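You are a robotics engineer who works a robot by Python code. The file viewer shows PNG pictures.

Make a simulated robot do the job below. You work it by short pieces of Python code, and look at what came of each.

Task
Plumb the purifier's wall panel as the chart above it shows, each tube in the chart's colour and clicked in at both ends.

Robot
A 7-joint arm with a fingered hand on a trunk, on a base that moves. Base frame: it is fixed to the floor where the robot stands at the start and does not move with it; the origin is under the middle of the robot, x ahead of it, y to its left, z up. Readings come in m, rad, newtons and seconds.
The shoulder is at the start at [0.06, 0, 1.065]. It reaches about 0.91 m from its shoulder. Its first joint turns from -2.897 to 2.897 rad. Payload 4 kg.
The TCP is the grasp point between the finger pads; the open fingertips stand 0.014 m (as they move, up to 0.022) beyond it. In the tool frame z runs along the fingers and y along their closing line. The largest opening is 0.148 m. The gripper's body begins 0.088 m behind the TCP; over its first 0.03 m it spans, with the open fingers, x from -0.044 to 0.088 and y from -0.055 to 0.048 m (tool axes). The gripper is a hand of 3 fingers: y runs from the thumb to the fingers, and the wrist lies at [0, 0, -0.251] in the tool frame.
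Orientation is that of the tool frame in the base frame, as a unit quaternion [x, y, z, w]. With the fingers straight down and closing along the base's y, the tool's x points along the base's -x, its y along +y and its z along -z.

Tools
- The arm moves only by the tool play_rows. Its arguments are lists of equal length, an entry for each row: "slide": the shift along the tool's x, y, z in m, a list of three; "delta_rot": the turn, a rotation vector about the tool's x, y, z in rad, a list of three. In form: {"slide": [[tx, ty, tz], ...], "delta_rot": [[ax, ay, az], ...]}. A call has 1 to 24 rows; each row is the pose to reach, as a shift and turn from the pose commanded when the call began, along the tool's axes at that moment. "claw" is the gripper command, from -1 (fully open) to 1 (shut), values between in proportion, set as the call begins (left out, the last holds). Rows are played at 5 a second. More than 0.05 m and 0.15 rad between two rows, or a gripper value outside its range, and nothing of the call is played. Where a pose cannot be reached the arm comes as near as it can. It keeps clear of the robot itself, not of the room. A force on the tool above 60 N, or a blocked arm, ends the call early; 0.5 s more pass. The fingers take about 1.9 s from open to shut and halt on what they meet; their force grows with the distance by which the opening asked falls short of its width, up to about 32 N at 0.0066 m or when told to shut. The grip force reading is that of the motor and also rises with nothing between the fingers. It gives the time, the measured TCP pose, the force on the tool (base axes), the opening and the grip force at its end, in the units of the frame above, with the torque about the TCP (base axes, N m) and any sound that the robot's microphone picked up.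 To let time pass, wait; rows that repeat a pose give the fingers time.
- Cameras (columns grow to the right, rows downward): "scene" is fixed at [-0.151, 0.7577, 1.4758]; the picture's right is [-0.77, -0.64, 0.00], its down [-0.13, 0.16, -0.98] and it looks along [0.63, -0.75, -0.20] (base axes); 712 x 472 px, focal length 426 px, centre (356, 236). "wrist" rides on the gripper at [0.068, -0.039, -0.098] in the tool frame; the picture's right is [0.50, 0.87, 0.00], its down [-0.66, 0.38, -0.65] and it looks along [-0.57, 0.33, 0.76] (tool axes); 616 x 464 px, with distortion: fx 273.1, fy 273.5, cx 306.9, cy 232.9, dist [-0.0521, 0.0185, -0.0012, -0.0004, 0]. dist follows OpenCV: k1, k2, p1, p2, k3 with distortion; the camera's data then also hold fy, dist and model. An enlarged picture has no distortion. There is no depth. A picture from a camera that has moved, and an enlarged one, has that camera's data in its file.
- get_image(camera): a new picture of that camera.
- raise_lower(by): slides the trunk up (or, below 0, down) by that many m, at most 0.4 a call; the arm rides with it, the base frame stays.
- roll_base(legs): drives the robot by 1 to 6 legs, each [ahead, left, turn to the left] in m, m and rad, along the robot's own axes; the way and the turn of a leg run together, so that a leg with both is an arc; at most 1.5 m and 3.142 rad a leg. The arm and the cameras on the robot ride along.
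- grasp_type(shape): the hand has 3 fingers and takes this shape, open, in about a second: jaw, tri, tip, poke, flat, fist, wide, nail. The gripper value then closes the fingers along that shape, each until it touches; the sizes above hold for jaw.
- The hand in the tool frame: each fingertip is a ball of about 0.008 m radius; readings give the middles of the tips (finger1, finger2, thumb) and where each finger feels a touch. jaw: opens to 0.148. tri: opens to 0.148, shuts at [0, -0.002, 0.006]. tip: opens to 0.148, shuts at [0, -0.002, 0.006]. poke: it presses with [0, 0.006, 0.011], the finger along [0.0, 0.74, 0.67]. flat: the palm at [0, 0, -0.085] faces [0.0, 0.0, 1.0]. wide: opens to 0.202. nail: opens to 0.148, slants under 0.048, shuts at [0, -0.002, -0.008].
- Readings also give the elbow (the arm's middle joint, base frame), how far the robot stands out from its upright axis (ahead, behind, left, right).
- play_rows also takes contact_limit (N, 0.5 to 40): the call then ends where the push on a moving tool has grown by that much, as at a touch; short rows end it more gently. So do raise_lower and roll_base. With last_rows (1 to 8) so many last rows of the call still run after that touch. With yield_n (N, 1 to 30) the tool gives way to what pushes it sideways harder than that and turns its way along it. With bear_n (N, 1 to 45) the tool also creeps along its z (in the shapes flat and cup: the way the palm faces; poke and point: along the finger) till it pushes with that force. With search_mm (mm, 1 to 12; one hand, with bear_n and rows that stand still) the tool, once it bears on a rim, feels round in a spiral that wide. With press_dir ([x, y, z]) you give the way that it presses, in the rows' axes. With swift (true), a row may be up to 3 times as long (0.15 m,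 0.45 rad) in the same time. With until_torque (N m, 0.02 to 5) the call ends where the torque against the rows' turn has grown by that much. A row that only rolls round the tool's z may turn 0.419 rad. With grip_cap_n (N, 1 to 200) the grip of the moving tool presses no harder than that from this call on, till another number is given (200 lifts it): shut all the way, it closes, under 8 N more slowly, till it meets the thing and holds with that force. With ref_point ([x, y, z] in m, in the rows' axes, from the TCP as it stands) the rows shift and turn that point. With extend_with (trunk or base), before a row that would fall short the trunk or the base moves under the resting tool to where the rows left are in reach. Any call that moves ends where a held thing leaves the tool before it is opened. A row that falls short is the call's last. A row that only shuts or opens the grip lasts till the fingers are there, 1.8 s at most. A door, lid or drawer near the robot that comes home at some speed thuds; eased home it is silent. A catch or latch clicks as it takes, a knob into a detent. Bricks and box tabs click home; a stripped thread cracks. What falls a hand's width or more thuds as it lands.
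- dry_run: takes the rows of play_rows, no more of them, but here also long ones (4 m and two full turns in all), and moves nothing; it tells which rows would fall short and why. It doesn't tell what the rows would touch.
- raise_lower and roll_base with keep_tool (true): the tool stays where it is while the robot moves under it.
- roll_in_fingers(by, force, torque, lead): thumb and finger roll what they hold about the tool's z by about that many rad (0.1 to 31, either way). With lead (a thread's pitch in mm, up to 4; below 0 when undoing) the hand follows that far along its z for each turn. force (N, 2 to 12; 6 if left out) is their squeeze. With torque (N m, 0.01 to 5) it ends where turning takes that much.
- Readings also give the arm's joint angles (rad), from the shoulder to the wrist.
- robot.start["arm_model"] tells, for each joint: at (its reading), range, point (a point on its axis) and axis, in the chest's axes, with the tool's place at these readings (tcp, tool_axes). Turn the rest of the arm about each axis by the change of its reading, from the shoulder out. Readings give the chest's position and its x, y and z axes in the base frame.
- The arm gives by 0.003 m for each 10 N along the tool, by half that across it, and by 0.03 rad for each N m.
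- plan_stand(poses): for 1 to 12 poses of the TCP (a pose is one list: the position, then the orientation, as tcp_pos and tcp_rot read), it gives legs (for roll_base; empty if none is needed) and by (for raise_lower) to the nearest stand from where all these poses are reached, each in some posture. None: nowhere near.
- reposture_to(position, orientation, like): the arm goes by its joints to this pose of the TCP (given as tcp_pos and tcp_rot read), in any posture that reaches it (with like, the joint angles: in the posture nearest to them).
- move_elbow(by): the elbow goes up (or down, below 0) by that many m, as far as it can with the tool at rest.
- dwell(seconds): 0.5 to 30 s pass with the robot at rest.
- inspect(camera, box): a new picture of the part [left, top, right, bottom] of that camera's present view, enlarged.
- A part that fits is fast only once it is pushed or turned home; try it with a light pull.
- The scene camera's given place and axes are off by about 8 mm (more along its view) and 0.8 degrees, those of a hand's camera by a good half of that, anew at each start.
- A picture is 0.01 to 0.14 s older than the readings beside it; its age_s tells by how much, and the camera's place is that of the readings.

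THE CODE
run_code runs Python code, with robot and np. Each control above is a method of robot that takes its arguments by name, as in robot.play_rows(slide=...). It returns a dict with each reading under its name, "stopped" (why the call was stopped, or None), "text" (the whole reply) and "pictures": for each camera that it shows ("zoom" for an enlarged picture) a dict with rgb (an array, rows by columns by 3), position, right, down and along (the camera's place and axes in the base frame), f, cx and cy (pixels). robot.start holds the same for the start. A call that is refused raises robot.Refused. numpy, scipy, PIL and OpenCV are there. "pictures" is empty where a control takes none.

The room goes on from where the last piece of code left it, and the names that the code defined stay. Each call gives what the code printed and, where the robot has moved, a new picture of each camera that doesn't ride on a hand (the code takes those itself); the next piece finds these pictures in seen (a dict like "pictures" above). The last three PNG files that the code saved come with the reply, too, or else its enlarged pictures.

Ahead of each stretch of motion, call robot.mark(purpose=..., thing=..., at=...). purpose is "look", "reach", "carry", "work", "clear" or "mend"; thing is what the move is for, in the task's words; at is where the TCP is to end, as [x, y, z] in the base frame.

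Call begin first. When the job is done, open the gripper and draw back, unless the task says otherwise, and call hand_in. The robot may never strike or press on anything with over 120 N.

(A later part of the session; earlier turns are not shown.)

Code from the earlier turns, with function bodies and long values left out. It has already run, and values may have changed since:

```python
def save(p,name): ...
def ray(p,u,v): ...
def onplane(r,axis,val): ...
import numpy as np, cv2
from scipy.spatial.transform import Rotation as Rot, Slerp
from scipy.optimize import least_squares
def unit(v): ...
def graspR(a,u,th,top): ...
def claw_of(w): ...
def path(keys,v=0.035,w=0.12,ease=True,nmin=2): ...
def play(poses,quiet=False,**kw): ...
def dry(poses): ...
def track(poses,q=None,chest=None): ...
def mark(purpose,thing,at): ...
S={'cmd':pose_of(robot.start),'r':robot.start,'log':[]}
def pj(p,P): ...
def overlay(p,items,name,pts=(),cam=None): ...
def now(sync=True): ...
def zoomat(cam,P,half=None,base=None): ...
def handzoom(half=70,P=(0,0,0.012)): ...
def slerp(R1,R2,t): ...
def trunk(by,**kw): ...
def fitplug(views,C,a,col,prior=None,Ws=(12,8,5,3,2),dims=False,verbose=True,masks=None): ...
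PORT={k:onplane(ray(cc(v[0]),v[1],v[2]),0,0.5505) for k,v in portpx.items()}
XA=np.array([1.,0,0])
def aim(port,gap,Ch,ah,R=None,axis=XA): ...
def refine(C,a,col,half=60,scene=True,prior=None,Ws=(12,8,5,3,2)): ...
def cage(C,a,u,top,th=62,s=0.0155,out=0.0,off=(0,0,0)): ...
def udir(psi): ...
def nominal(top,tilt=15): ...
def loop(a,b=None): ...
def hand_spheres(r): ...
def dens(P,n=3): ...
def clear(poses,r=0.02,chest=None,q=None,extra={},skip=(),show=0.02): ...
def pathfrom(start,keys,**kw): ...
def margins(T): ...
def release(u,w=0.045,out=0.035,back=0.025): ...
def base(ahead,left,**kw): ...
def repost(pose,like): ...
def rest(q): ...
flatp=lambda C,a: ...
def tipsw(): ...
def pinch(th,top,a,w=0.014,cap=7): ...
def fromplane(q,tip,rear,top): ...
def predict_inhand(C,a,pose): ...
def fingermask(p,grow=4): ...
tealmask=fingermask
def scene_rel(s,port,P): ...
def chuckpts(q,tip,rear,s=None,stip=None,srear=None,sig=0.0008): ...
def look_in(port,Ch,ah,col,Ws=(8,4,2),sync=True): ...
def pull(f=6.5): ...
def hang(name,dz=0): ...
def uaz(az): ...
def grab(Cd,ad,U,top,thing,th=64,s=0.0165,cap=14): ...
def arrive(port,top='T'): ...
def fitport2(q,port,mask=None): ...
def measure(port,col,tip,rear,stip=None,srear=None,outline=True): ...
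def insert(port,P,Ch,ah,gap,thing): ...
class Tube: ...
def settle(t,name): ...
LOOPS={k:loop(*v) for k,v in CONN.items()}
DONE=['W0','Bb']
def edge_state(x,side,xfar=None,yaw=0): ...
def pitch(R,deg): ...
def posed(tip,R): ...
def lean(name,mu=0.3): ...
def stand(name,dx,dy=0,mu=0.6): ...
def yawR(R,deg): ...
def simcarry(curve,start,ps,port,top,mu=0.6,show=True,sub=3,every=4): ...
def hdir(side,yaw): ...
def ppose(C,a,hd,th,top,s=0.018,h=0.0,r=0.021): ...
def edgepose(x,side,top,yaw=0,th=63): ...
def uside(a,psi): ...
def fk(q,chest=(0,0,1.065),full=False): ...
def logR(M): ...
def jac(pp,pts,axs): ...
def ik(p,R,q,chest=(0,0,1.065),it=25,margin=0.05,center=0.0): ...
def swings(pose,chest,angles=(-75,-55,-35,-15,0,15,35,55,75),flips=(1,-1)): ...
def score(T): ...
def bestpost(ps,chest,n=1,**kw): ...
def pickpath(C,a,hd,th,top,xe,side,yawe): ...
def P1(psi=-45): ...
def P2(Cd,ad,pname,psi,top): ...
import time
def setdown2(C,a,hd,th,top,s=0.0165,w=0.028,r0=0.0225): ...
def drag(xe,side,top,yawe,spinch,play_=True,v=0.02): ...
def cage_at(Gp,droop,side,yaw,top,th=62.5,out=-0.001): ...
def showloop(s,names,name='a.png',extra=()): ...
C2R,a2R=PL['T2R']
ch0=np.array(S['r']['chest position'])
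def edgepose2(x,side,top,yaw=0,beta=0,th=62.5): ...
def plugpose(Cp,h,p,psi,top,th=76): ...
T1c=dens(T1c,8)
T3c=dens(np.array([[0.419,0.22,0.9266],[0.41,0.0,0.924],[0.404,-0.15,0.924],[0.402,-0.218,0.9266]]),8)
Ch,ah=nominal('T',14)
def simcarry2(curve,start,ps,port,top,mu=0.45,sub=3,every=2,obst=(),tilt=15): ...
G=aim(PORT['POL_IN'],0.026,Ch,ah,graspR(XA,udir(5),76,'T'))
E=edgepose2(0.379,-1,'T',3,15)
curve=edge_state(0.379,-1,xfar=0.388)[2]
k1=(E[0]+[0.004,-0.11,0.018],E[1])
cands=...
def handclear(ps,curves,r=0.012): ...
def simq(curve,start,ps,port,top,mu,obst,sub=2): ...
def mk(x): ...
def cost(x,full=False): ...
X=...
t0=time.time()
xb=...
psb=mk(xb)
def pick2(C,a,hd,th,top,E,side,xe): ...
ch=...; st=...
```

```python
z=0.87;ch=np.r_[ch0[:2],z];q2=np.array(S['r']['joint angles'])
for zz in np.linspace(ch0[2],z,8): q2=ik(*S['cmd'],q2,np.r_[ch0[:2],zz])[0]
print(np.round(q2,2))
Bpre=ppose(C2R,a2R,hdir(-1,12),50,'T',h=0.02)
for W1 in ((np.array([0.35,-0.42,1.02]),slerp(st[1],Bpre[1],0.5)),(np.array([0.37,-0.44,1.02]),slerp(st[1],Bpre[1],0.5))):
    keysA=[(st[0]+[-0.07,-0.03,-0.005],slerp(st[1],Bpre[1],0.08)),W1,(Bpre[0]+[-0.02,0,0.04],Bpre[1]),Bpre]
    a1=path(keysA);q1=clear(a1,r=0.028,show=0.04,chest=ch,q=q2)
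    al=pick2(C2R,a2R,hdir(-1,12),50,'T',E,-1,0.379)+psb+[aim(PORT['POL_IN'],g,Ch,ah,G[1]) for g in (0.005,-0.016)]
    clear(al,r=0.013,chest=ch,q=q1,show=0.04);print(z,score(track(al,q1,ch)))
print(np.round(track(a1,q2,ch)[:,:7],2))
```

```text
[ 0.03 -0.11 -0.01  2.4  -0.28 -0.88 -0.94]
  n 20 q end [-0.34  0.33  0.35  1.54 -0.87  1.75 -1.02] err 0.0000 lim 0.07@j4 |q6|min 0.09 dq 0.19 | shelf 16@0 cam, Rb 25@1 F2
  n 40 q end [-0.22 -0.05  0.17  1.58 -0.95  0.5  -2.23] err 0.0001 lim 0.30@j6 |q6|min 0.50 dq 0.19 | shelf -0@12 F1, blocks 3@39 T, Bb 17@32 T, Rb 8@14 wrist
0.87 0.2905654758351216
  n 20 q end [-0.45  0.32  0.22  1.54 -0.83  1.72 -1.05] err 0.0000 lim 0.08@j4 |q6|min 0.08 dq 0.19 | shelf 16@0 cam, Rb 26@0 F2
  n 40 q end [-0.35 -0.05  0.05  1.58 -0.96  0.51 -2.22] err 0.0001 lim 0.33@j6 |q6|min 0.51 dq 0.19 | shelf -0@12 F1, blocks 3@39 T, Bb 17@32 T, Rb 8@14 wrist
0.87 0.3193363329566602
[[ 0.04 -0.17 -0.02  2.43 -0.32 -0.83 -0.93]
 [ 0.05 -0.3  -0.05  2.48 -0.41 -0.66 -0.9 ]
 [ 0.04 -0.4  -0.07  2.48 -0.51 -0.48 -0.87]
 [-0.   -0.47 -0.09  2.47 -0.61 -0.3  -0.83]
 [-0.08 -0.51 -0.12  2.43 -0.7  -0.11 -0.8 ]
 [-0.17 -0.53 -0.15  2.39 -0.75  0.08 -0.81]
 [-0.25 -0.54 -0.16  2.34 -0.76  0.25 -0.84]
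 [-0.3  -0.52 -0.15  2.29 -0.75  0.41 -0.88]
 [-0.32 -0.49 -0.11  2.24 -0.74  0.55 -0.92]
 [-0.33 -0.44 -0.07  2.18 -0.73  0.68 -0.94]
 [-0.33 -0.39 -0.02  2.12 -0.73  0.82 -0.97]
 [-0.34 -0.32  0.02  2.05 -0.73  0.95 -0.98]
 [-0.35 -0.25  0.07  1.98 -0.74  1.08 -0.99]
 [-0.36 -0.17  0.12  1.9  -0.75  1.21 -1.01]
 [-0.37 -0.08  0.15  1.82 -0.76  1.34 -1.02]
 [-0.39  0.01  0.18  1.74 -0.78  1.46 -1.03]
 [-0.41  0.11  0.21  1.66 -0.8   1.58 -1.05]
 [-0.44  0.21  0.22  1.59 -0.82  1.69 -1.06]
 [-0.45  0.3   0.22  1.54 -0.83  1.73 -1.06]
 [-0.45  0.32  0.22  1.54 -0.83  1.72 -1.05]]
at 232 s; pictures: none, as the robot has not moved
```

```python
W1=(np.array([0.37,-0.42,1.0]),slerp(st[1],Bpre[1],0.62))
a1=path([(st[0]+[-0.08,-0.035,-0.005],slerp(st[1],Bpre[1],0.1)),W1],w=0.13);q1=clear(a1,r=0.028,show=0.04)
q2=q1
for zz in np.linspace(ch0[2],0.88,8): q2=ik(*W1,q2,np.r_[ch0[:2],zz])[0]
ch=np.r_[ch0[:2],0.88];a2_=pathfrom(W1,[(Bpre[0]+[-0.01,-0.01,0.02],slerp(st[1],Bpre[1],0.92)),Bpre],w=0.13);q3=clear(a2_,r=0.028,show=0.04,chest=ch,q=q2)
print(score(track(al,q3,ch)))
mark('reach','blue tube for MEMBRANE PURE - POLISHER IN',Bpre[0])
play(a1,claw=claw_of(0.032));trunk(0.15,keep_tool=True)
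a2_=path([(Bpre[0]+[-0.01,-0.01,0.02],slerp(st[1],Bpre[1],0.92)),Bpre],w=0.13);play(a2_);now()
C,a=refine(C2R,a2R,'blue',scene=False,prior=flatp);print(C2R,a2R);save(S['w'],'b.png')
```

```text
n 12 q end [-0.89 -0.32 -0.37  1.64 -0.8   1.33 -1.12] err 0.0000 lim 0.47@j4 |q6|min 0.13 dq 0.30 | shelf 16@0 cam, Rb 24@1 F2
  n 8 q end [-0.88  0.34 -0.33  1.57 -0.7   1.6  -1.13] err 0.0000 lim 0.41@j6 |q6|min 1.05 dq 0.11 | shelf 18@7 F1
0.44175125076923116
t 235.3 stop None | p [ 0.3676 -0.4212  1.0001] dcmd mm [-2.4 -1.2  0.1] deg [-0.27  0.31 -0.12] | F [-0.3, 0.1, 0.3] M [-0.01, 0.01, -0.03] | w 0.0318 gf 0.1 | q [-0.796, -0.314, -0.304, 1.637, -0.763, 1.318, -1.148]
    {"joints allow a turn about the tool's z of": [4.363, -1.92]}
t 238.1 stop None | p [ 0.3678 -0.4206  0.9994] dcmd mm [-2.2 -0.6 -0.6] deg [-0.22  0.19 -0.21] | F [-0.7, -1.1, -0.2] M [0.03, -0.01, 0.01] | w 0.0318 gf 0.0 | q [-0.757, -0.365, -0.307, 2.145, -0.923, 0.981, -0.801]
t 240.1 stop None | p [ 0.387  -0.3394  0.9607] dcmd mm [-1.4 -1.7  0.3] deg [ 0.05  0.15 -0.29] | F [-0.2, -0.5, 0.1] M [0.02, 0.0, 0.01] | w 0.0318 gf 0.0 | q [-0.798, 0.328, -0.229, 1.566, -0.724, 1.625, -1.107]
    {"joints allow a turn about the tool's z of": [5.585, -1.92]}
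cam-pose [ 0.3874 -0.3375  0.9606] vs cmd mm [-1.   0.2  0.2] deg [ 0.14  0.09 -0.43] vs read [ 0.4  1.9 -0.1] tips [[0.0206, 0.0124, 0.0057], [-0.0203, 0.012, 0.0054], [0.0005, -0.0244, 0.0062]]
C [ 0.3884 -0.3528  0.9272] a [ 0.0024 -1.      0.0019] n [230] med res [0.11]
[ 0.3881 -0.3533  0.9266] [ 0.0129 -0.9999  0.    ]
at 240 s; pictures: scene, a.png, b.png
```

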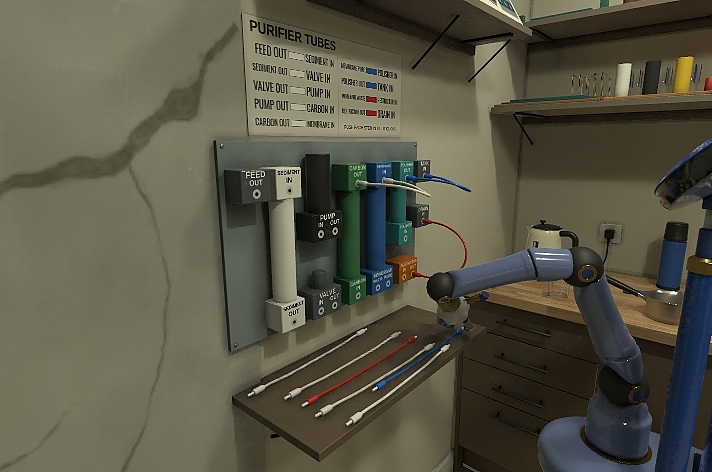

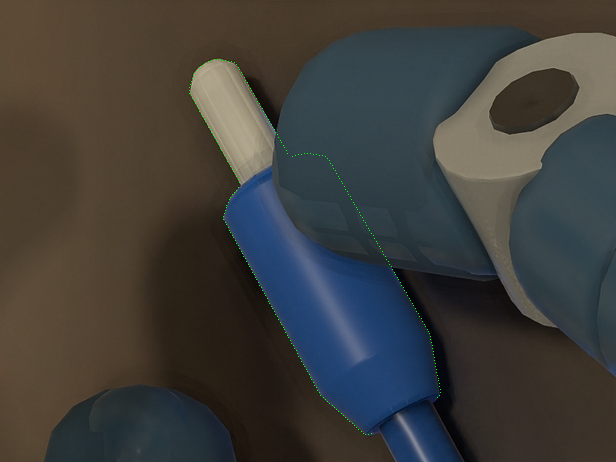

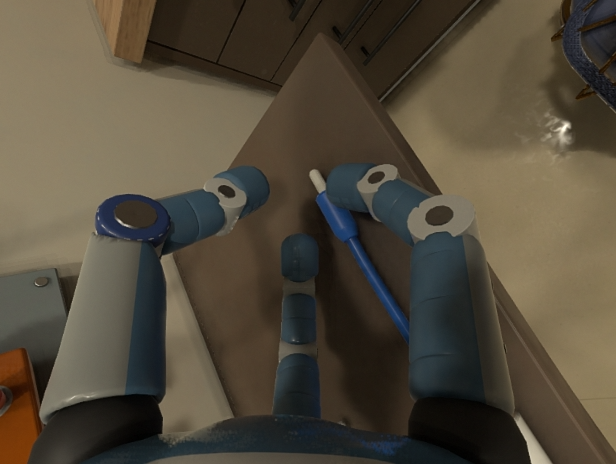

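```python
hd=hdir(-1,12)
mark('reach','blue tube for MEMBRANE PURE - POLISHER IN',ppose(C,a,hd,50,'T')[0])
r=setdown2(C,a,hd,50,'T',w=0.029,s=0.0195)
now();tw=tipsw();d=tw-C;print('z',tw[:,2],'side',d@np.cross([0,0,1],a),'s',-d@a)
if r['stopped'] and abs((d@np.cross([0,0,1],a))[:2].sum())<0.006 and tw[:2,2].max()<0.932:
    r=pinch(50,'T',a,w=0.010,cap=5)
    now(False);tw=tipsw();d=tw-C;print('z',tw[:,2],'side',d@np.cross([0,0,1],a),'s',-d@a)
q=handzoom(90);save(q,'a.png')
```

```text
t 242.5 stop stopped in row 9: the force on the tool changed by as much as was asked; the commanded pose now lies on the row's line, as far along as the tool got | p [ 0.3891 -0.3364  0.9404] dcmd mm [0. 0. 0.] deg [0. 0. 0.] | F [0.2, 0.3, 2.9] M [0.01, 0.0, -0.04] | w 0.029 gf 0.0 | q [-0.796, 0.346, -0.222, 1.602, -0.723, 1.581, -1.073]
    {'touch': [[0.022, 0.0179, 0.0106], [-0.0219, 0.0172, 0.0112], None], "joints allow a turn about the tool's z of": [5.585, -1.92], 'stopped in row 9': "the force on the tool changed by as much as was asked; the commanded pose now lies on the row's line, as far along as the tool got"}
cam-pose [ 0.3888 -0.3363  0.9421] vs cmd mm [-0.3  0.1  1.7] deg [ 0.03 -0.09 -0.12] vs read [-0.3  0.1  1.7] tips [[0.0191, 0.0114, 0.0064], [-0.0191, 0.0112, 0.0055], [-0.0007, -0.0223, 0.0059]]
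z [0.9292 0.9299 0.9553] side [-0.0187  0.0185  0.0051] s [ 0.0149  0.0234 -0.0019]
   r 0.0222 sink 0.0041
t 243.9 stop None | p [ 0.3887 -0.3379  0.9363] dcmd mm [-0.1 -1.6 -1.6] deg [-0.03  0.09  0.12] | F [-0.1, -0.2, 0.0] M [0.01, 0.02, 0.0] | w 0.0147 gf 5.3 | q [-0.796, 0.347, -0.222, 1.614, -0.723, 1.571, -1.063]
    {'mean force': [0.14, -0.04, -0.31], 'touch': [[0.0078, 0.0049, 0.006], [-0.0063, 0.0055, 0.0037], None], "joints allow a turn about the tool's z of": [5.585, -1.92]}
cam-pose [ 0.3883 -0.3364  0.9361] vs cmd mm [-0.4 -0.1 -1.8] deg [-0.03  0.02 -0.01] vs read [-0.4  1.5 -0.2] tips [[0.0126, 0.0055, 0.0056], [-0.0113, 0.0051, 0.0048], [0.0, -0.0112, 0.0049]]
z [0.9283 0.9291 0.9415] side [-0.0122  0.0111  0.0023] s [0.0131 0.0184 0.0057]
at 244 s; pictures: scene, a.png
```

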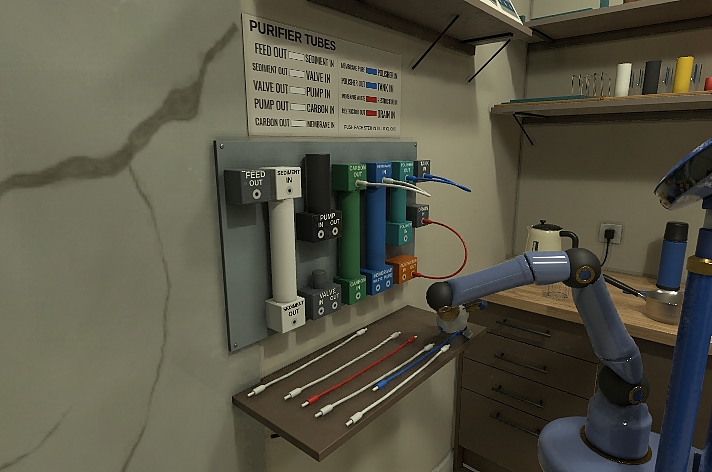

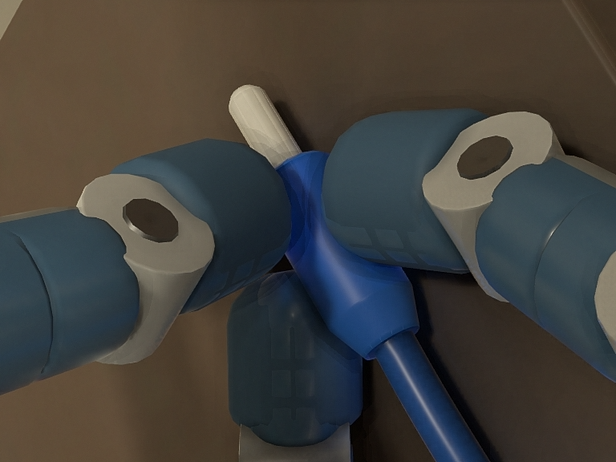

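```python
def drag2(xe,side,top,yawe,beta,spinch,v=0.02,go=True):
    B=S['cmd'];E=edgepose2(xe,side,top,yawe,beta);ye=-0.432 if side<0 else 0.287
    Ce,ae,_=edge_state(xe,side,yaw=yawe);E=(E[0]+ae*(0.0185-spinch+0.002),E[1])
    ps=path([(B[0]+[0,side*0.005,0.007],B[1]),(np.array([xe+0.2*(B[0][0]-xe),ye-side*0.01,0.948]),slerp(B[1],E[1],0.5)),(E[0]+[0,-side*0.003,0.037],E[1]),(E[0]+[0,0,0.007],E[1])],v=v)
    clear(ps,r=0.014)
    if not go: return ps
    mark('carry','draw the plug out over the shelf\'s end',ps[-1][0]);r=play(ps)
    if np.linalg.norm(np.array(r['tcp_pos'])-ps[-1][0])<0.012:
        p,R=S['cmd'];mark('reach','three-finger grip on the collar',p-[0,0,0.005])
        play([(p-[0,0,k],R) for k in (0.002,0.005,0.005,0.005)],claw=claw_of(0.034),grip_cap_n=200)
    now();q=handzoom(75);save(q,'a.png');s=zoomat('scene',S['cmd'][0]+[0,-side*0.04,0],80);save(s,'b.png');return q,s
q,s=drag2(0.378,-1,'T',3,15,0.0157)
```

```text
n 11 q end [-0.6   0.1  -0.39  1.95 -0.77  1.19 -0.88] err 0.0001 lim 0.43@j6 |q6|min 1.19 dq 0.06 | shelf 4@10 F1, Rb 12@8 wrist
t 246.6 stop None | p [ 0.3771 -0.5002  0.9083] dcmd mm [ 0.2 -1.5 -1.2] deg [-0.33  0.16  0.26] | F [-1.0, -0.2, -0.7] M [0.01, -0.03, -0.01] | w 0.015 gf 5.3 | q [-0.576, 0.101, -0.375, 1.962, -0.775, 1.182, -0.881]
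    {'touch': [[0.0067, 0.0038, 0.0046], [-0.0057, 0.0057, 0.0039], None], "joints allow a turn about the tool's z of": [3.84, -2.094]}
t 247.7 stop None | p [ 0.3774 -0.5002  0.9026] dcmd mm [ 0.5 -1.5 -1.9] deg [-0.33  0.16  0.26] | F [0.0, 0.6, 0.1] M [-0.03, -0.04, -0.02] | w 0.0331 gf 0.1 | q [-0.574, 0.105, -0.375, 1.976, -0.78, 1.168, -0.871]
    {'mean force': [0.08, 0.19, 0.05], "joints allow a turn about the tool's z of": [3.84, -2.094]}
cam-pose [ 0.3775 -0.5     0.9041] vs cmd mm [ 0.5 -1.3 -0.4] deg [-0.41  0.21  0.31] vs read [0.1 0.2 1.5] tips [[0.0214, 0.0129, 0.0068], [-0.0209, 0.0118, 0.0061], [0.0003, -0.0248, 0.0055]]
at 248 s; pictures: scene, a.png, b.png
```

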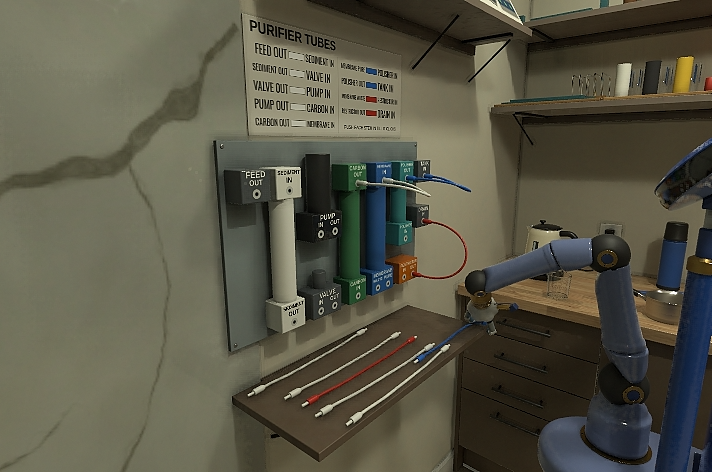

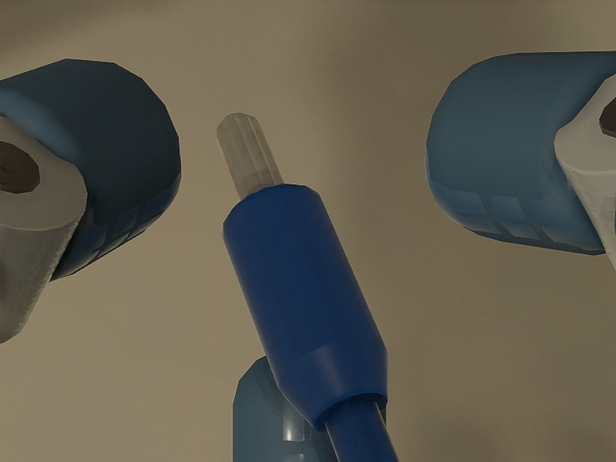

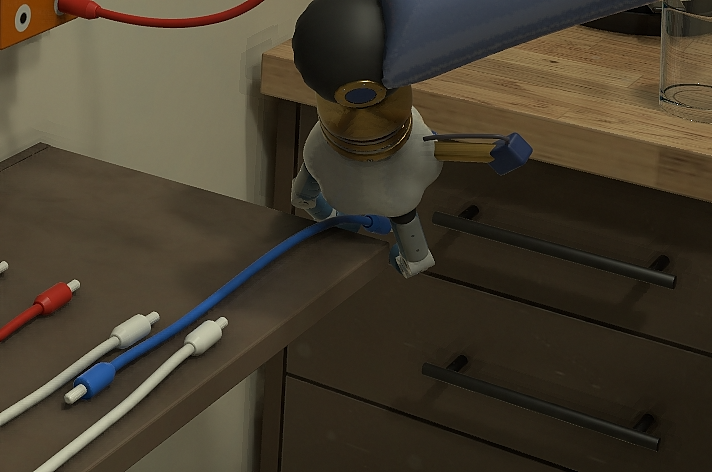

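```python
def fit2(q,tip,rear,C0,a0,s=None,stip=None,srear=None):
    def f(x):
        C_=x[:3];a_=unit(x[3:]);E_=[C_+a_*0.0152,C_-a_*0.0296];o=[(pj(q,E_)-[tip,rear]).ravel()/3,(C_-C0)/0.005,(a_-a0)/0.15,[np.linalg.norm(x[3:])-1]]
        if stip is not None:o.append((pj(s,E_[0])[0]-stip)/2)
        if srear is not None:o.append((pj(s,E_[1])[0]-srear)/2)
        return np.concatenate(o)
    x=least_squares(f,np.r_[C0,a0],x_scale=[1e-3]*3+[.02]*3).x;return x[:3],unit(x[3:])
C0,a0,_=edge_state(0.378,-1);C,a=fit2(q,(237,123),(351,411),C0,a0,s,None,(363,220));print(C,a)
WTHR=45
C,a,_=fitplug([q],C,a,'blue',masks=[tealmask(q)],Ws=(8,5,3,2))
C2,a2,_=fitplug([q,s],C,a,'blue',masks=[tealmask(q),None],Ws=(5,3,2))
overlay(q,[(C2,a2)],'a.png');overlay(s,[(C2,a2)],'b.png')
print('droop',np.degrees(np.arcsin(-a2[2])),'yaw',np.degrees(np.arctan2(a2[0],-a2[1])))
u=np.array([-np.sin(np.radians(15)),0,np.cos(np.radians(15))]);g=cage(C2,a2,u,'T',th=62.5,s=0.0155,out=-0.001);print(g[0]-S['cmd'][0],np.degrees(Rot.from_matrix(g[1]@S['cmd'][1].T).as_rotvec()));clear([g],r=0.024);clear([g],r=0.012)
```

```text
[ 0.3832 -0.5148  0.8934] [-0.0669 -0.9176 -0.3919]
C [ 0.3894 -0.5187  0.888 ] a [-0.0786 -0.9222 -0.3785] n [146] med res [0.37]
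C [ 0.3891 -0.5185  0.8883] a [-0.0765 -0.9217 -0.3803] n [146, 7] med res [0.34, 0.6]
droop 22.354401310550518 yaw -4.746558838884038
[ 0.0128 -0.0005 -0.007 ] [ 1.048  -0.0703 -7.9849]
  n 1 q end [-0.55  0.21 -0.39  1.85 -0.69  1.23 -0.84] err 0.0000 lim 0.72@j4 |q6|min 1.23 dq 0.00 | shelf -5@0 F1, Rb -13@0 wrist
  n 1 q end [-0.55  0.21 -0.39  1.85 -0.69  1.23 -0.84] err 0.0000 lim 0.72@j4 |q6|min 1.23 dq 0.00 | shelf -4@0 F1, Rb -13@0 wrist
at 248 s; pictures: a.png, b.png
```

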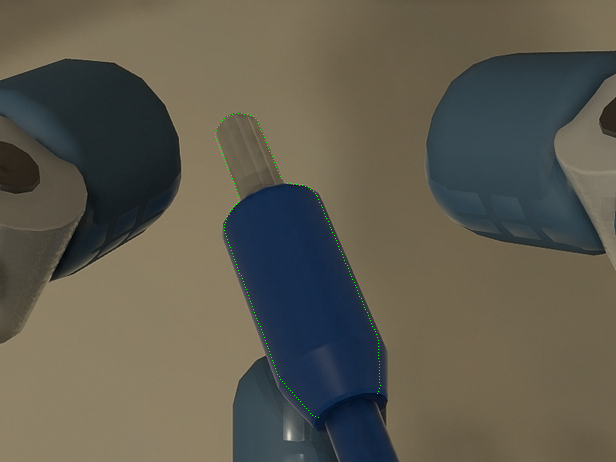

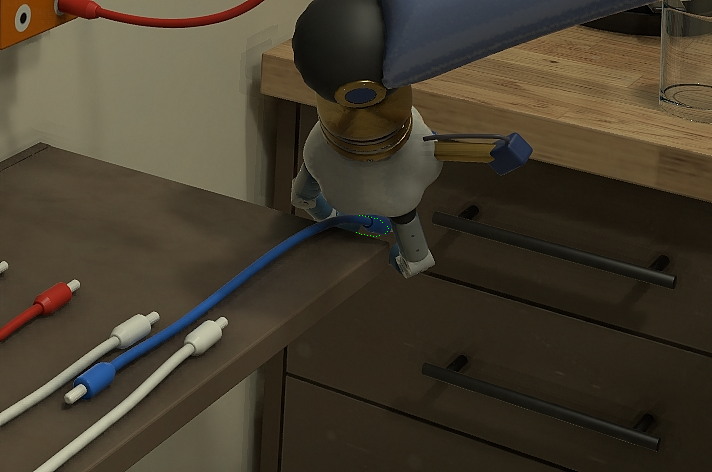

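```python
def iscol(c,col):
    R,G,B=c[...,0],c[...,1],c[...,2];mx=c.max(-1);mn=c.min(-1)
    if col=='white': return (mx>WTHR)&((mx-mn)<0.27*mx)&(B<R*1.08)
    if col=='blue': return (B>1.12*R+3)&(B>1.15*G)
    if col=='red': return (R>1.65*G)&(R>35)
C,a=fit2(q,(237,123),(351,411),C0,a0,s,None,(363,220))
C2,a2,_=fitplug([q,s],C,a,'blue',masks=[None,None],Ws=(4,3,2),prior=lambda C_,a_:list((C_-C)/0.003))
overlay(q,[(C2,a2)],'a.png');overlay(s,[(C2,a2)],'b.png')
print('droop',np.degrees(np.arcsin(-a2[2])),'yaw',np.degrees(np.arctan2(a2[0],-a2[1])))
def cage_at(Gp,droop,side,yaw,top,beta=0,th=62.5,out=-0.001):
    a_=hdir(side,yaw)*np.cos(np.radians(droop))-np.array([0,0,np.sin(np.radians(droop))]);u=np.array([-np.sin(np.radians(beta)),0,np.cos(np.radians(beta))])
    return cage(Gp+a_*0.0155,a_,u,top,th=th,s=0.0155,out=out)
for be in (15,12):
    g=cage_at(C2-a2*0.015,22,-1,2,'T',be);print(g[0]-S['cmd'][0]);clear([g],r=0.024);clear([g],r=0.012)
```

```text
C [ 0.383  -0.5145  0.894 ] a [-0.0389 -0.9152 -0.4012] n [184, 16] med res [0.12, 0.81]
droop 23.652033981022612 yaw -2.43543174367128
[ 0.0057  0.0029 -0.0012]
  n 1 q end [-0.57  0.13 -0.38  1.93 -0.75  1.18 -0.87] err 0.0000 lim 0.63@j4 |q6|min 1.18 dq 0.00 | shelf -3@0 F1, Rb 8@0 wrist
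  n 1 q end [-0.57  0.13 -0.38  1.93 -0.75  1.18 -0.87] err 0.0000 lim 0.63@j4 |q6|min 1.18 dq 0.00 | shelf -2@0 F1, Rb 8@0 wrist
[ 0.0057  0.0029 -0.0012]
  n 1 q end [-0.56  0.15 -0.38  1.91 -0.73  1.2  -0.94] err 0.0000 lim 0.66@j4 |q6|min 1.20 dq 0.00 | shelf -2@0 F1, Rb 1@0 wrist
  n 1 q end [-0.56  0.15 -0.38  1.91 -0.73  1.2  -0.94] err 0.0000 lim 0.66@j4 |q6|min 1.20 dq 0.00 | shelf -1@0 F1, Rb 1@0 wrist
at 248 s; pictures: a.png, b.png
```

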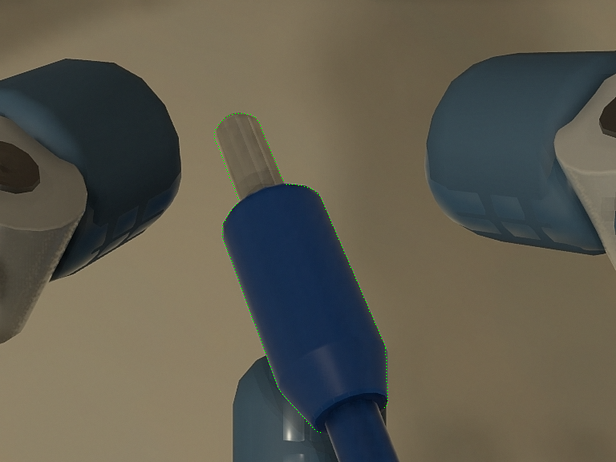

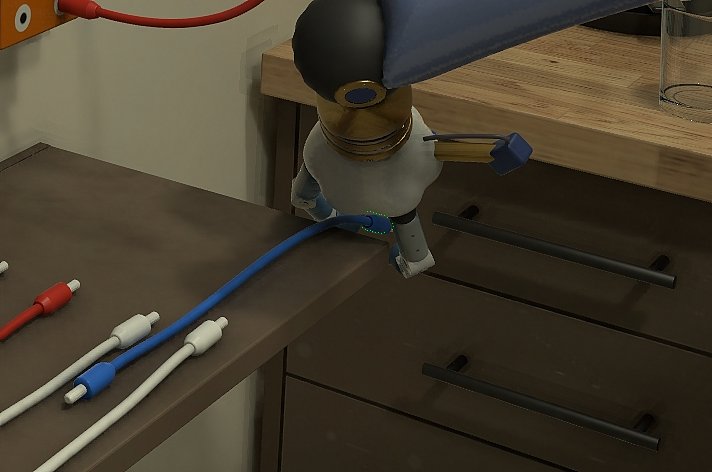

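```python
g=cage_at(C2-a2*0.0145+[-0.003,0,0.0005],23,-1,1,'T',13,th=61.5);print(g[0]-S['cmd'][0]);clear([g],r=0.024);clear([g],r=0.012)
mark('reach','three-finger grip on the blue collar',g[0])
r=play([g]*6,claw=1,grip_cap_n=7)
now(False);q=handzoom(75);save(q,'a.png')
```

```text
[ 0.0027  0.0023 -0.0008]
  n 1 q end [-0.56  0.13 -0.38  1.91 -0.7   1.19 -0.94] err 0.0000 lim 0.65@j4 |q6|min 1.19 dq 0.00 | shelf -0@0 F1, Rb 1@0 wrist
  n 1 q end [-0.56  0.13 -0.38  1.91 -0.7   1.19 -0.94] err 0.0000 lim 0.65@j4 |q6|min 1.19 dq 0.00 | shelf 0@0 F1, Rb 1@0 wrist
t 249.5 stop None | p [ 0.3794 -0.4964  0.9007] dcmd mm [-0.8  1.3 -2.6] deg [-0.09 -0.16 -0.03] | F [-0.6, -0.4, 0.4] M [0.0, 0.0, 0.02] | w 0.0093 gf 4.6 | q [-0.555, 0.129, -0.379, 1.925, -0.707, 1.183, -0.923]
    {'mean force': [-0.12, -0.16, 0.0], 'touch': [[0.0068, 0.004, 0.0048], [-0.0058, 0.0045, 0.0046], [0.0027, -0.0077, 0.008]], "joints allow a turn about the tool's z of": [4.014, -2.094]}
cam-pose [ 0.3798 -0.4964  0.9029] vs cmd mm [-0.4  1.3 -0.4] deg [-0.03 -0.25 -0.15] vs read [0.4 0.  2.2] tips [[0.0115, 0.0061, 0.0062], [-0.0104, 0.006, 0.005], [-0.0006, -0.0119, 0.0054]]
at 249 s; pictures: scene, a.png
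```

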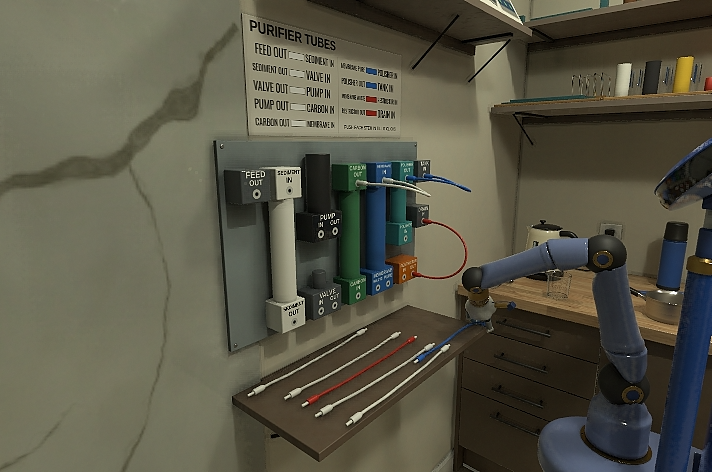

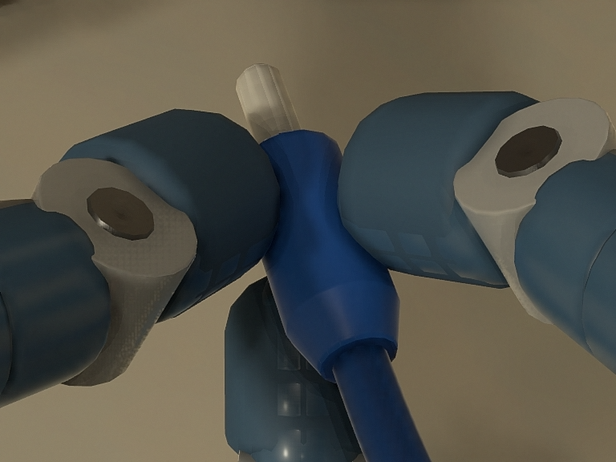

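```python
E=S['cmd'];k1=(E[0]+[-0.003,-0.115,0.016],yawR(E[1],3));Ch,ah=nominal('T',14);G=aim(PORT['POL_IN'],0.024,Ch,ah,graspR(XA,udir(5),76,'T'))
ps=path([k1]+[plugpose(r[:3],r[3],r[4],r[5],'T') for r in xb]+[G],v=0.045,w=0.14);clear(ps,r=0.012,show=0.04)
res=simq(curve,E,ps,'POL_IN','T',0.4,{'Rb':LOOPS['Rb'],'T1':T1c});print(res)
rr=dry(ps)
if len(ps)<=24 and res[0][0]>0.385 and 'every row' in rr['text']:
    mark('carry','blue tube to POLISHER IN',G[0])
    r=play(ps,claw=1,grip_cap_n=21)
    q,s,P=arrive(PORT['POL_IN'])
```

```text
n 24 q end [-0.8  -0.17 -0.28  1.72 -1.15  0.59 -2.07] err 0.0000 lim 0.64@j4 |q6|min 0.59 dq 0.19 | shelf 20@0 F1, Bb 18@18 T, Rb -1@0 wrist
(array([ 0.3951, -0.297 ,  0.9192]), array([ 0.5094, -0.0597, -0.8584]), {'Rb': 0.04686394556947182, 'T1': 0.01582362052481451})
every row is in reach
fingertips at the last pose, as now bent (base frame): [[0.494, -0.301, 1.19], [0.494, -0.279, 1.189], [0.498, -0.287, 1.207]]
t 254.8 stop None | p [ 0.4904 -0.2879  1.1956] dcmd mm [-0.3  0.3 -1.4] deg [-0.15 -0.15 -0.11] | F [0.2, -0.2, -0.5] M [0.01, 0.01, -0.01] | w 0.0101 gf 21.6 | q [-0.763, -0.168, -0.253, 1.726, -1.154, 0.586, -2.056]
    {'touch': [[0.0079, 0.0051, 0.005], [-0.0038, 0.0034, 0.004], [0.0005, -0.0042, 0.0051]], "joints allow a turn about the tool's z of": [5.061, -0.873]}
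cam-pose [ 0.4902 -0.288   1.1993] vs cmd mm [-0.5  0.1  2.4] deg [ 0.02 -0.17 -0.1 ] vs read [-0.2 -0.1  3.7] tips [[0.0126, 0.0065, 0.0054], [-0.0094, 0.0048, 0.0051], [0.0, -0.0085, 0.0036]]
port [ 0.5494 -0.2895  1.1988] R [9.45  3.618] n [72, 72] res 0.34
   vs table mm [-1.  -1.2  3. ]
at 255 s; pictures: scene, a.png, b.png
```

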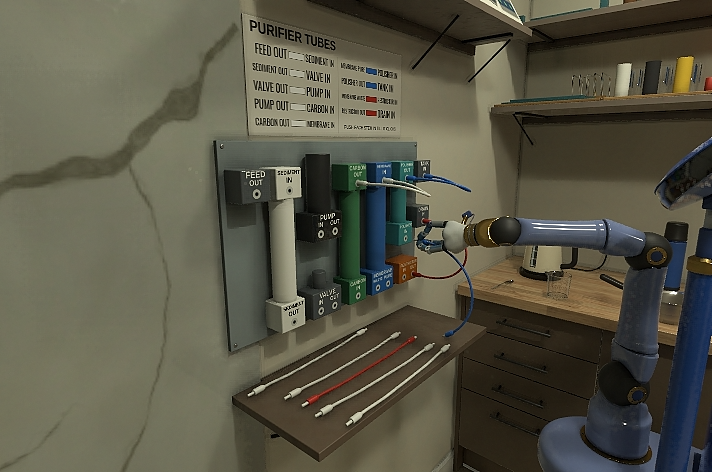

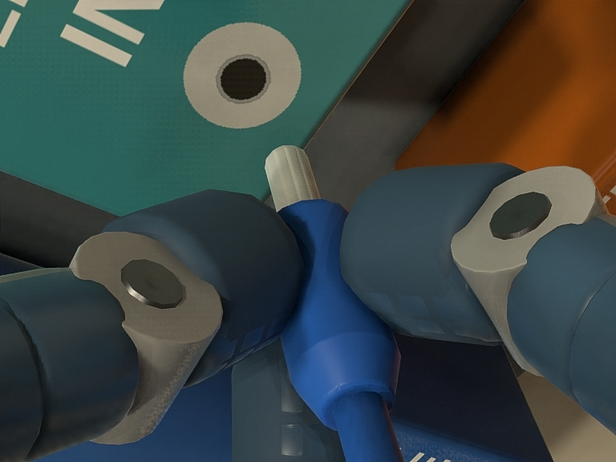

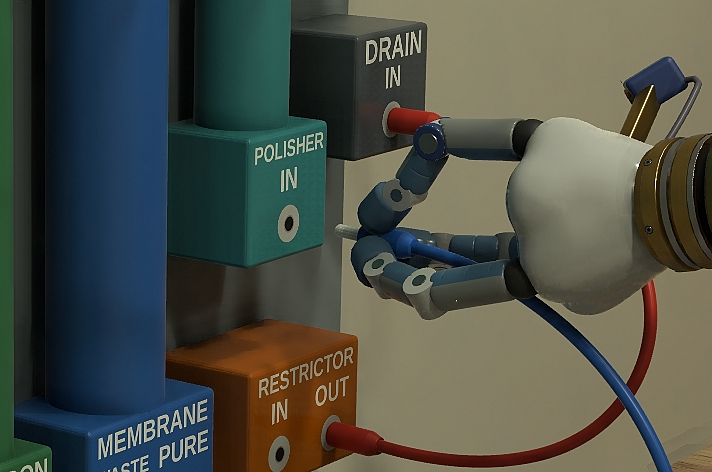

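```python
WTHR=60
P,Ch,ah,gap=measure(PORT['POL_IN'],'blue',(286,158),(358,406),(336,230),(416,246))
print(P,Ch,ah,gap)
```

```text
pts res [-0.2  0.6 -0.1  0.3 -1.   2.2 -1.2  0.1 -0.6  0.3  0.4 -2.2  1. ]
   tilt from z 16.3 toward az -80 | s [14.  14.9 12.2] dist [10.6 13.1 10.4] tip [ 0.0047 -0.0068  0.0331]
C [ 0.0027 -0.0017  0.0199] a [ 0.0552 -0.2894  0.9556] n [73] med res [0.33]
   tilt from z 17.1 toward az -79 | s [15.7 16.7 13.7] dist [11.3 11.4 11.4] tip [ 0.0036 -0.0063  0.0351]
   outline vs points: tip mm [-1.1  0.4  1.9] deg 0.9
   scene: port along ray mm [0.8] res [-0.1  0.7  0.6]
tip-port mm [-25.3  -3.2  -0.6] axis deg (left,up) [-2.8  2.9]
[ 0.5501 -0.2892  1.1985] [ 0.0034 -0.002   0.0189] [ 0.0511 -0.2834  0.9576] 0.02525293743891266
at 255 s; pictures: a.png, b.png
```

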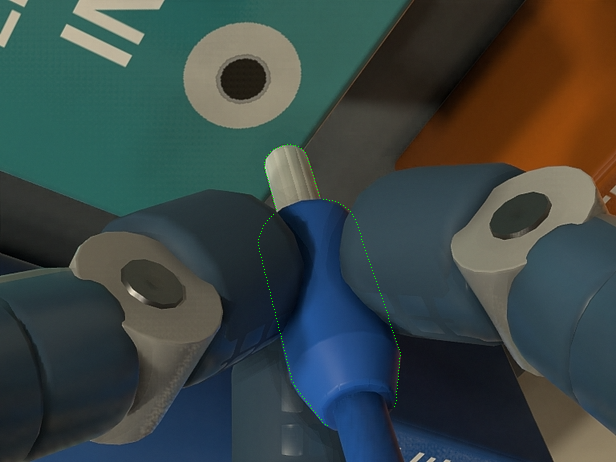

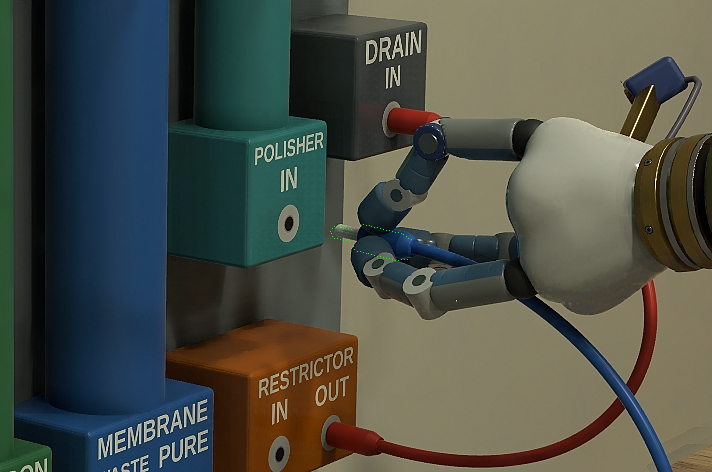

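```python
ok=insert(PORT['POL_IN'],P,Ch,ah,gap,'push the blue stem into POLISHER IN till it clicks')
s3=zoomat('scene',[0.40,-0.29,0.95]);save(s3,'c.png')
```

```text
t 257.9 stop None | p [ 0.5214 -0.2856  1.1993] dcmd mm [-2.5  0.9 -2.4] deg [-0.02 -0.2   0.17] | F [-3.0, 0.1, 0.4] M [-0.01, 0.02, 0.01] | w 0.0096 gf 21.0 | q [-0.787, -0.084, -0.368, 1.599, -0.867, 0.513, -2.346]
    {'touch': [[0.0084, 0.0047, 0.005], [-0.0043, 0.0041, 0.0049], [0.001, -0.0041, 0.0065]], "joints allow a turn about the tool's z of": [5.411, -0.698]}
cam-pose [ 0.5214 -0.2841  1.2017] vs cmd mm [-2.5  2.4 -0. ] deg [ 0.1  -0.08  0.1 ] vs read [0.  1.5 2.4] tips [[0.0126, 0.0065, 0.0054], [-0.0088, 0.0061, 0.005], [0.0, -0.0085, 0.0036]]
tip-port mm [6.1 2.5 0. ] axis deg (left,up) [0.1 0.1]
t 260.3 stop None | p [ 0.5337 -0.2843  1.2002] dcmd mm [-5.6 -0.2 -1.5] deg [-0.24 -0.    0.08] | F [-15.4, 0.1, -4.4] M [0.0, 0.04, -0.05] | w 0.0105 gf 20.7 | q [-0.777, -0.037, -0.389, 1.552, -0.801, 0.496, -2.4]
    {'touch': [[0.008, 0.0067, 0.0037], [-0.0041, 0.0063, 0.0042], [0.0003, -0.0037, 0.0052]], "joints allow a turn about the tool's z of": [5.411, -0.524], 'heard': 'snap'}
t 262.0 stop None | p [ 0.5319 -0.2858  1.1978] dcmd mm [ 4.7 -1.7 -3.9] deg [-0.14 -0.23 -0.04] | F [7.2, 0.6, 0.5] M [0.04, -0.06, 0.03] | w 0.0097 gf 21.2 | q [-0.777, -0.056, -0.377, 1.576, -0.843, 0.494, -2.365]
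    {'mean force': [7.38, 0.75, 0.73], 'touch': [[0.0081, 0.0055, 0.0046], [-0.004, 0.0052, 0.0052], [0.0011, -0.0054, 0.0068]], "joints allow a turn about the tool's z of": [5.411, -0.698]}
   moved back mm 1.8
cam-pose [ 0.5339 -0.284   1.1997] vs cmd mm [ 6.7  0.1 -2. ] deg [-0.13 -0.32  0.05] vs read [2.  1.8 1.9] tips [[0.0112, 0.0067, 0.0046], [-0.0082, 0.0059, 0.0047], [0.0001, -0.0097, 0.0052]]
tip-port mm [18.6  2.6 -1.8] axis deg (left,up) [0.2 0.4]
SNAP
at 262 s; pictures: scene, a.png, b.png, c.png
```

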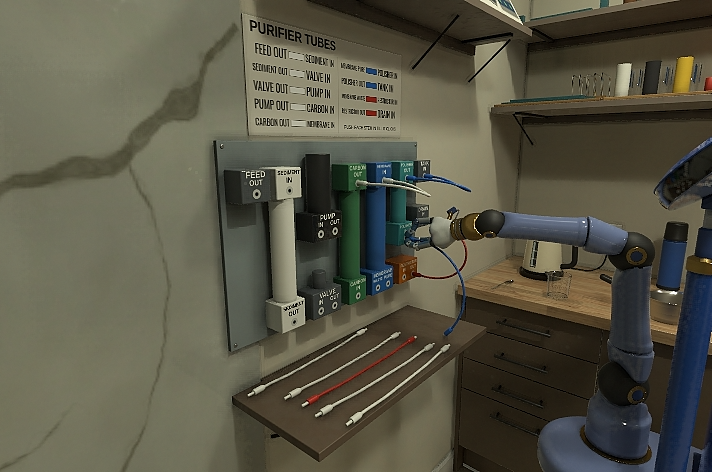

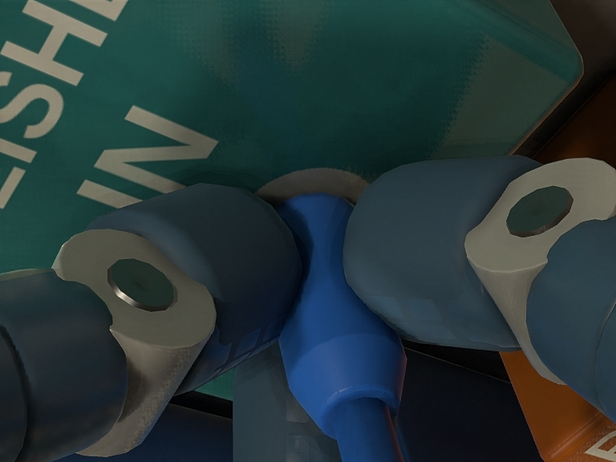

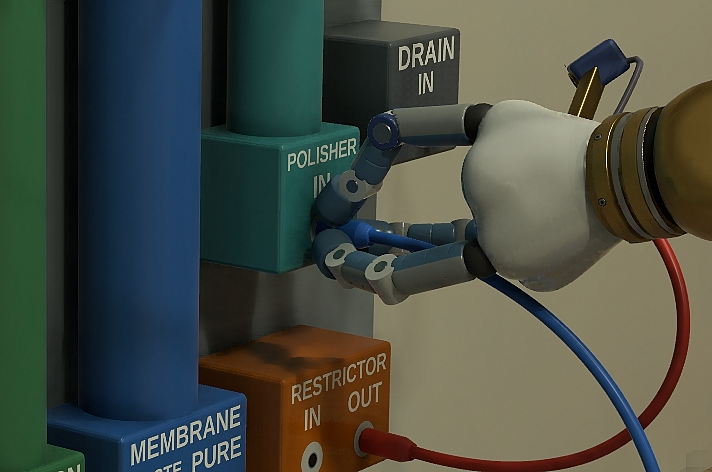

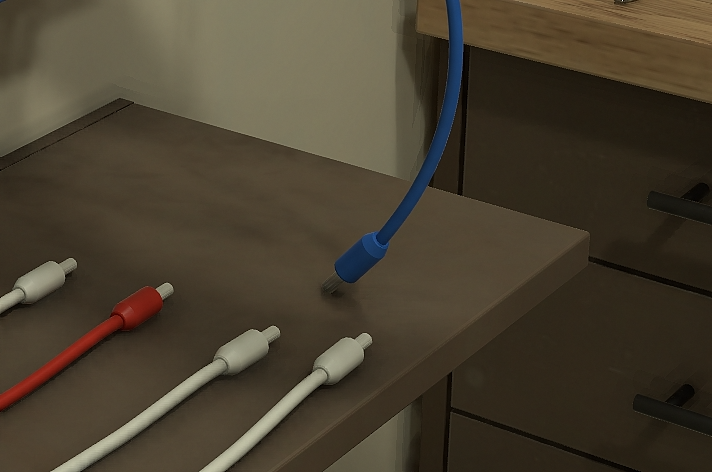

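```python
tip=onplane(ray(s3,326,289),2,0.9218);print(tip)
o,d=ray(s3,380,241)
for y in (tip[1]-0.01,tip[1],tip[1]+0.01):
    rear=onplane((o,d),1,y);print(rear,np.linalg.norm(rear-tip))
rear=onplane((o,d),1,tip[1]-0.001);ad=unit(tip-rear);Cd=tip-ad*0.0152;print(Cd,ad)
t0=time.time()
for ch in [(-0.086,-0.42,0.88),(-0.086,-0.42,0.73),(-0.086,-0.25,0.88),(-0.086,-0.25,0.73),(-0.086,-0.12,0.73),(-0.086,0.0,0.73),(-0.086,-0.12,0.82)]:
    o=[]
    for psi in (80,105):
        for top in ('T','F1'):
            b=bestpost(P2(Cd,ad,'MEM_PURE',psi,top),ch)
            o.append('%d%s %.2f@%d%s q7 %.1f'%(psi,top,b[0][0],b[0][1],'+' if b[0][2][5]>0 else '-',b[0][2][6]) if b else 'none')
    print(ch,' | '.join(o))
```

```text
[ 0.4105 -0.2824  0.9218]
[ 0.388  -0.2924  0.9501] 0.037523515115640615
[ 0.3829 -0.2824  0.9551] 0.043271267112825196
[ 0.3777 -0.2724  0.9601] 0.05137304546924641
[ 0.4008 -0.2827  0.9335] [ 0.6375  0.0235 -0.7701]
(-0.086, -0.42, 0.88) 80T 0.49@-15- q7 -0.1 | 80F1 0.50@0+ q7 0.8 | 105T 0.46@0- q7 -0.4 | 105F1 0.46@0- q7 -2.5
(-0.086, -0.42, 0.73) 80T 0.50@55+ q7 2.1 | 80F1 0.50@55+ q7 0.0 | 105T 0.50@0- q7 -0.8 | 105F1 0.50@0+ q7 0.3
(-0.086, -0.25, 0.88) 80T 0.28@-15- q7 -0.3 | 80F1 0.28@-15+ q7 0.8 | 105T 0.18@-55- q7 -0.4 | 105F1 0.18@-55+ q7 0.7
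(-0.086, -0.25, 0.73) 80T 0.45@75+ q7 1.4 | 80F1 0.45@75+ q7 -0.7 | 105T 0.48@-15- q7 -0.9 | 105F1 0.48@-15+ q7 0.2
(-0.086, -0.12, 0.73) 80T 0.48@-35- q7 -0.9 | 80F1 0.48@-35+ q7 0.2 | 105T 0.45@-55- q7 -1.0 | 105F1 0.45@-55+ q7 0.0
(-0.086, 0.0, 0.73) 80T 0.41@-55- q7 -1.1 | 80F1 0.41@-55+ q7 -0.0 | 105T 0.34@-75- q7 -1.3 | 105F1 0.34@-75+ q7 -0.3
(-0.086, -0.12, 0.82) 80T 0.32@-55- q7 -0.6 | 80F1 0.32@-55+ q7 0.5 | 105T 0.22@-55- q7 -0.8 | 105F1 0.22@-55+ q7 0.2
at 262 s; pictures: none, as the robot has not moved
```

```python
t=Tube(loop('CARBON_OUT')[1:]-PORT['CARBON_OUT']+PORT['POL_IN'])
s4=zoomat('scene',[0.45,-0.29,1.06],150);save(s4,'c.png')
from scipy.interpolate import CubicSpline
BaC=np.array([[0.55,-0.288,1.196],[0.52,-0.288,1.194],[0.47,-0.288,1.185],[0.42,-0.287,1.16],[0.38,-0.286,1.115],[0.362,-0.285,1.06],[0.363,-0.284,1.0],[0.383,-0.283,0.955],[0.4105,-0.2824,0.922]])
showloop(s4,[],'c.png',[BaC])
p,R=S['cmd'];u=udir(25);rel=[(p+XA*0.001,R),(p,R),(p-XA*0.003,R)]+[(p-XA*(0.003+0.03*k)+u*0.04*k,R) for k in (0.15,0.45,0.8,1)]
q0=clear(rel,r=0.03,show=0.04)
for psi in (85,100):
    U=uside(ad,psi);pre=cage(Cd,ad,U,'F1',th=64,out=0.042,off=(0,0,0.005));st=rel[-1]
    print(np.degrees(Rot.from_matrix(pre[1]@st[1].T).as_rotvec()),pre[0])
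    M1=plugpose((0.48,-0.17,1.21),-10,-5,-25,'T');M2=plugpose((0.44,-0.15,1.10),-15,-30,-100,'T')
    keysA=[(st[0]+[-0.015,0.06,0.005],st[1]),M1,M2,(pre[0]+U*0.03+[0,0,0.03],pre[1]),pre]
    a1=pathfrom(st,keysA,v=0.04,w=0.145);q1=clear(a1,r=0.03,q=q0,extra={'blue':BaC},show=0.04)
    p2=P2(Cd,ad,'MEM_PURE',psi,'F1');clear(p2,r=0.013,q=q1,show=0.03);print('   score',score(track(p2,q1)))
```

```text
n 7 q end [-0.83 -0.11 -0.31  1.51 -0.85  0.66 -2.38] err 0.0001 lim 0.62@j7 |q6|min 0.51 dq 0.05 | blocks 1@0 T, Bb 8@6 cam
[122.579  -21.5208 -91.8175] [ 0.39   -0.2391  0.9568]
  n 23 q end [-0.91  0.12 -0.13  1.79 -0.8   1.23  0.77] err 0.0000 lim 0.67@j7 |q6|min 0.70 dq 0.21 | shelf 12@22 T, blocks 39@0 T, W0 40@2 palm, Bb 4@0 cam, blue 24@0 F1
  n 14 q end [-0.85  0.26 -0.13  1.79 -1.81  1.04  1.67] err 0.0001 lim 0.55@j4 |q6|min 1.04 dq 0.14 | shelf 12@1 T, blocks 3@13 F1
   score 0.4948874607441824
[113.9319 -15.7713 -80.329 ] [ 0.3811 -0.2398  0.9495]
  n 21 q end [-0.94  0.08 -0.1   1.92 -0.94  1.18  0.7 ] err 0.0000 lim 0.64@j4 |q6|min 0.71 dq 0.22 | shelf 5@20 F1, blocks 39@0 T, W0 40@2 palm, Bb 4@0 cam, blue 24@20 T
  n 14 q end [-0.84  0.28 -0.13  1.82 -1.9   1.09  1.51] err 0.0000 lim 0.48@j4 |q6|min 1.09 dq 0.12 | shelf 7@0 F1, blocks 3@13 F1
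   score 0.47361714345771855
at 262 s; pictures: c.png
```

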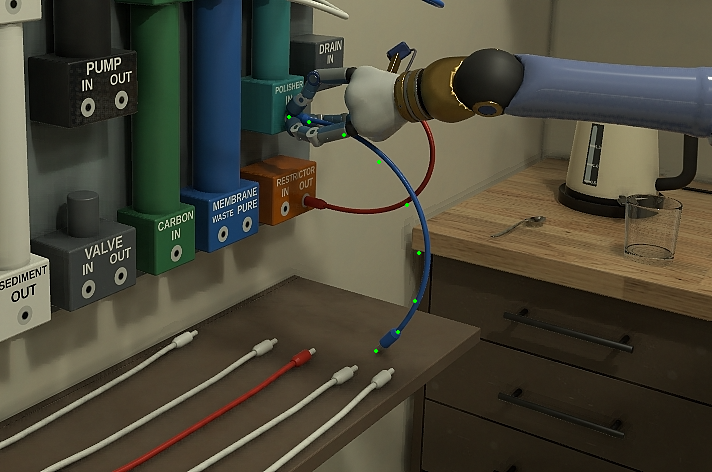

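```python
psi=85;top='F1';U=uside(ad,psi);pre=cage(Cd,ad,U,top,th=64,out=0.040,off=(0,0,0.016))
release(udir(20),out=0.036,back=0.03);st=S['cmd']
keysA=[(st[0]+[-0.012,0.07,0.0],st[1]),M1,M2,(pre[0]+U*0.03+[0,0,0.03],pre[1]),pre]
a1=path(keysA,v=0.04,w=0.145);q1=clear(a1,r=0.03,extra={'blue':BaC,'T1':T1c+[0,0,0.003],'T3':T3c+[0,0,0.003]},show=0.04)
mark('reach','free end of the blue tube',pre[0])
play(a1);now()
q=zoomat('wrist',Cd-ad*0.007,70);s=zoomat('scene',Cd);overlay(q,[(Cd,ad)],'a.png');overlay(s,[(Cd,ad)],'b.png');save(S['w'],'c.png')
```

```text
t 263.9 stop None | p [ 0.4963 -0.2729  1.2312] dcmd mm [ 2.1 -1.1 -4.3] deg [-0.19 -0.05  0.02] | F [0.4, -0.5, -0.5] M [-0.01, -0.03, 0.0] | w 0.0446 gf 0.0 | q [-0.813, -0.119, -0.314, 1.529, -0.848, 0.641, -2.388]
    {"joints allow a turn about the tool's z of": [5.411, -0.524]}
  n 23 q end [-0.91  0.11 -0.12  1.76 -0.79  1.25  0.75] err 0.0000 lim 0.67@j7 |q6|min 0.69 dq 0.22 | shelf 23@22 T, blocks 38@0 T, Bb 8@0 cam, blue 20@22 T, T1 25@22 T, T3 16@22 F1
t 269.0 stop None | p [ 0.3896 -0.2436  0.9639] dcmd mm [-0.3 -2.5 -3.8] deg [-0.24 -0.39  0.13] | F [-0.3, -0.1, 0.3] M [0.01, -0.03, -0.01] | w 0.0449 gf 0.1 | q [-0.956, 0.115, -0.182, 1.773, -0.794, 1.239, 0.75]
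    {"joints allow a turn about the tool's z of": [2.269, -3.665]}
cam-pose [ 0.3904 -0.2435  0.9657] vs cmd mm [ 0.5 -2.4 -2. ] deg [-0.23 -0.33 -0.09] vs read [0.8 0.1 1.8] tips [[0.0263, 0.0153, 0.0063], [-0.0256, 0.0145, 0.0068], [-0.0006, -0.0309, 0.006]]
at 269 s; pictures: scene, a.png, b.png, c.png
```

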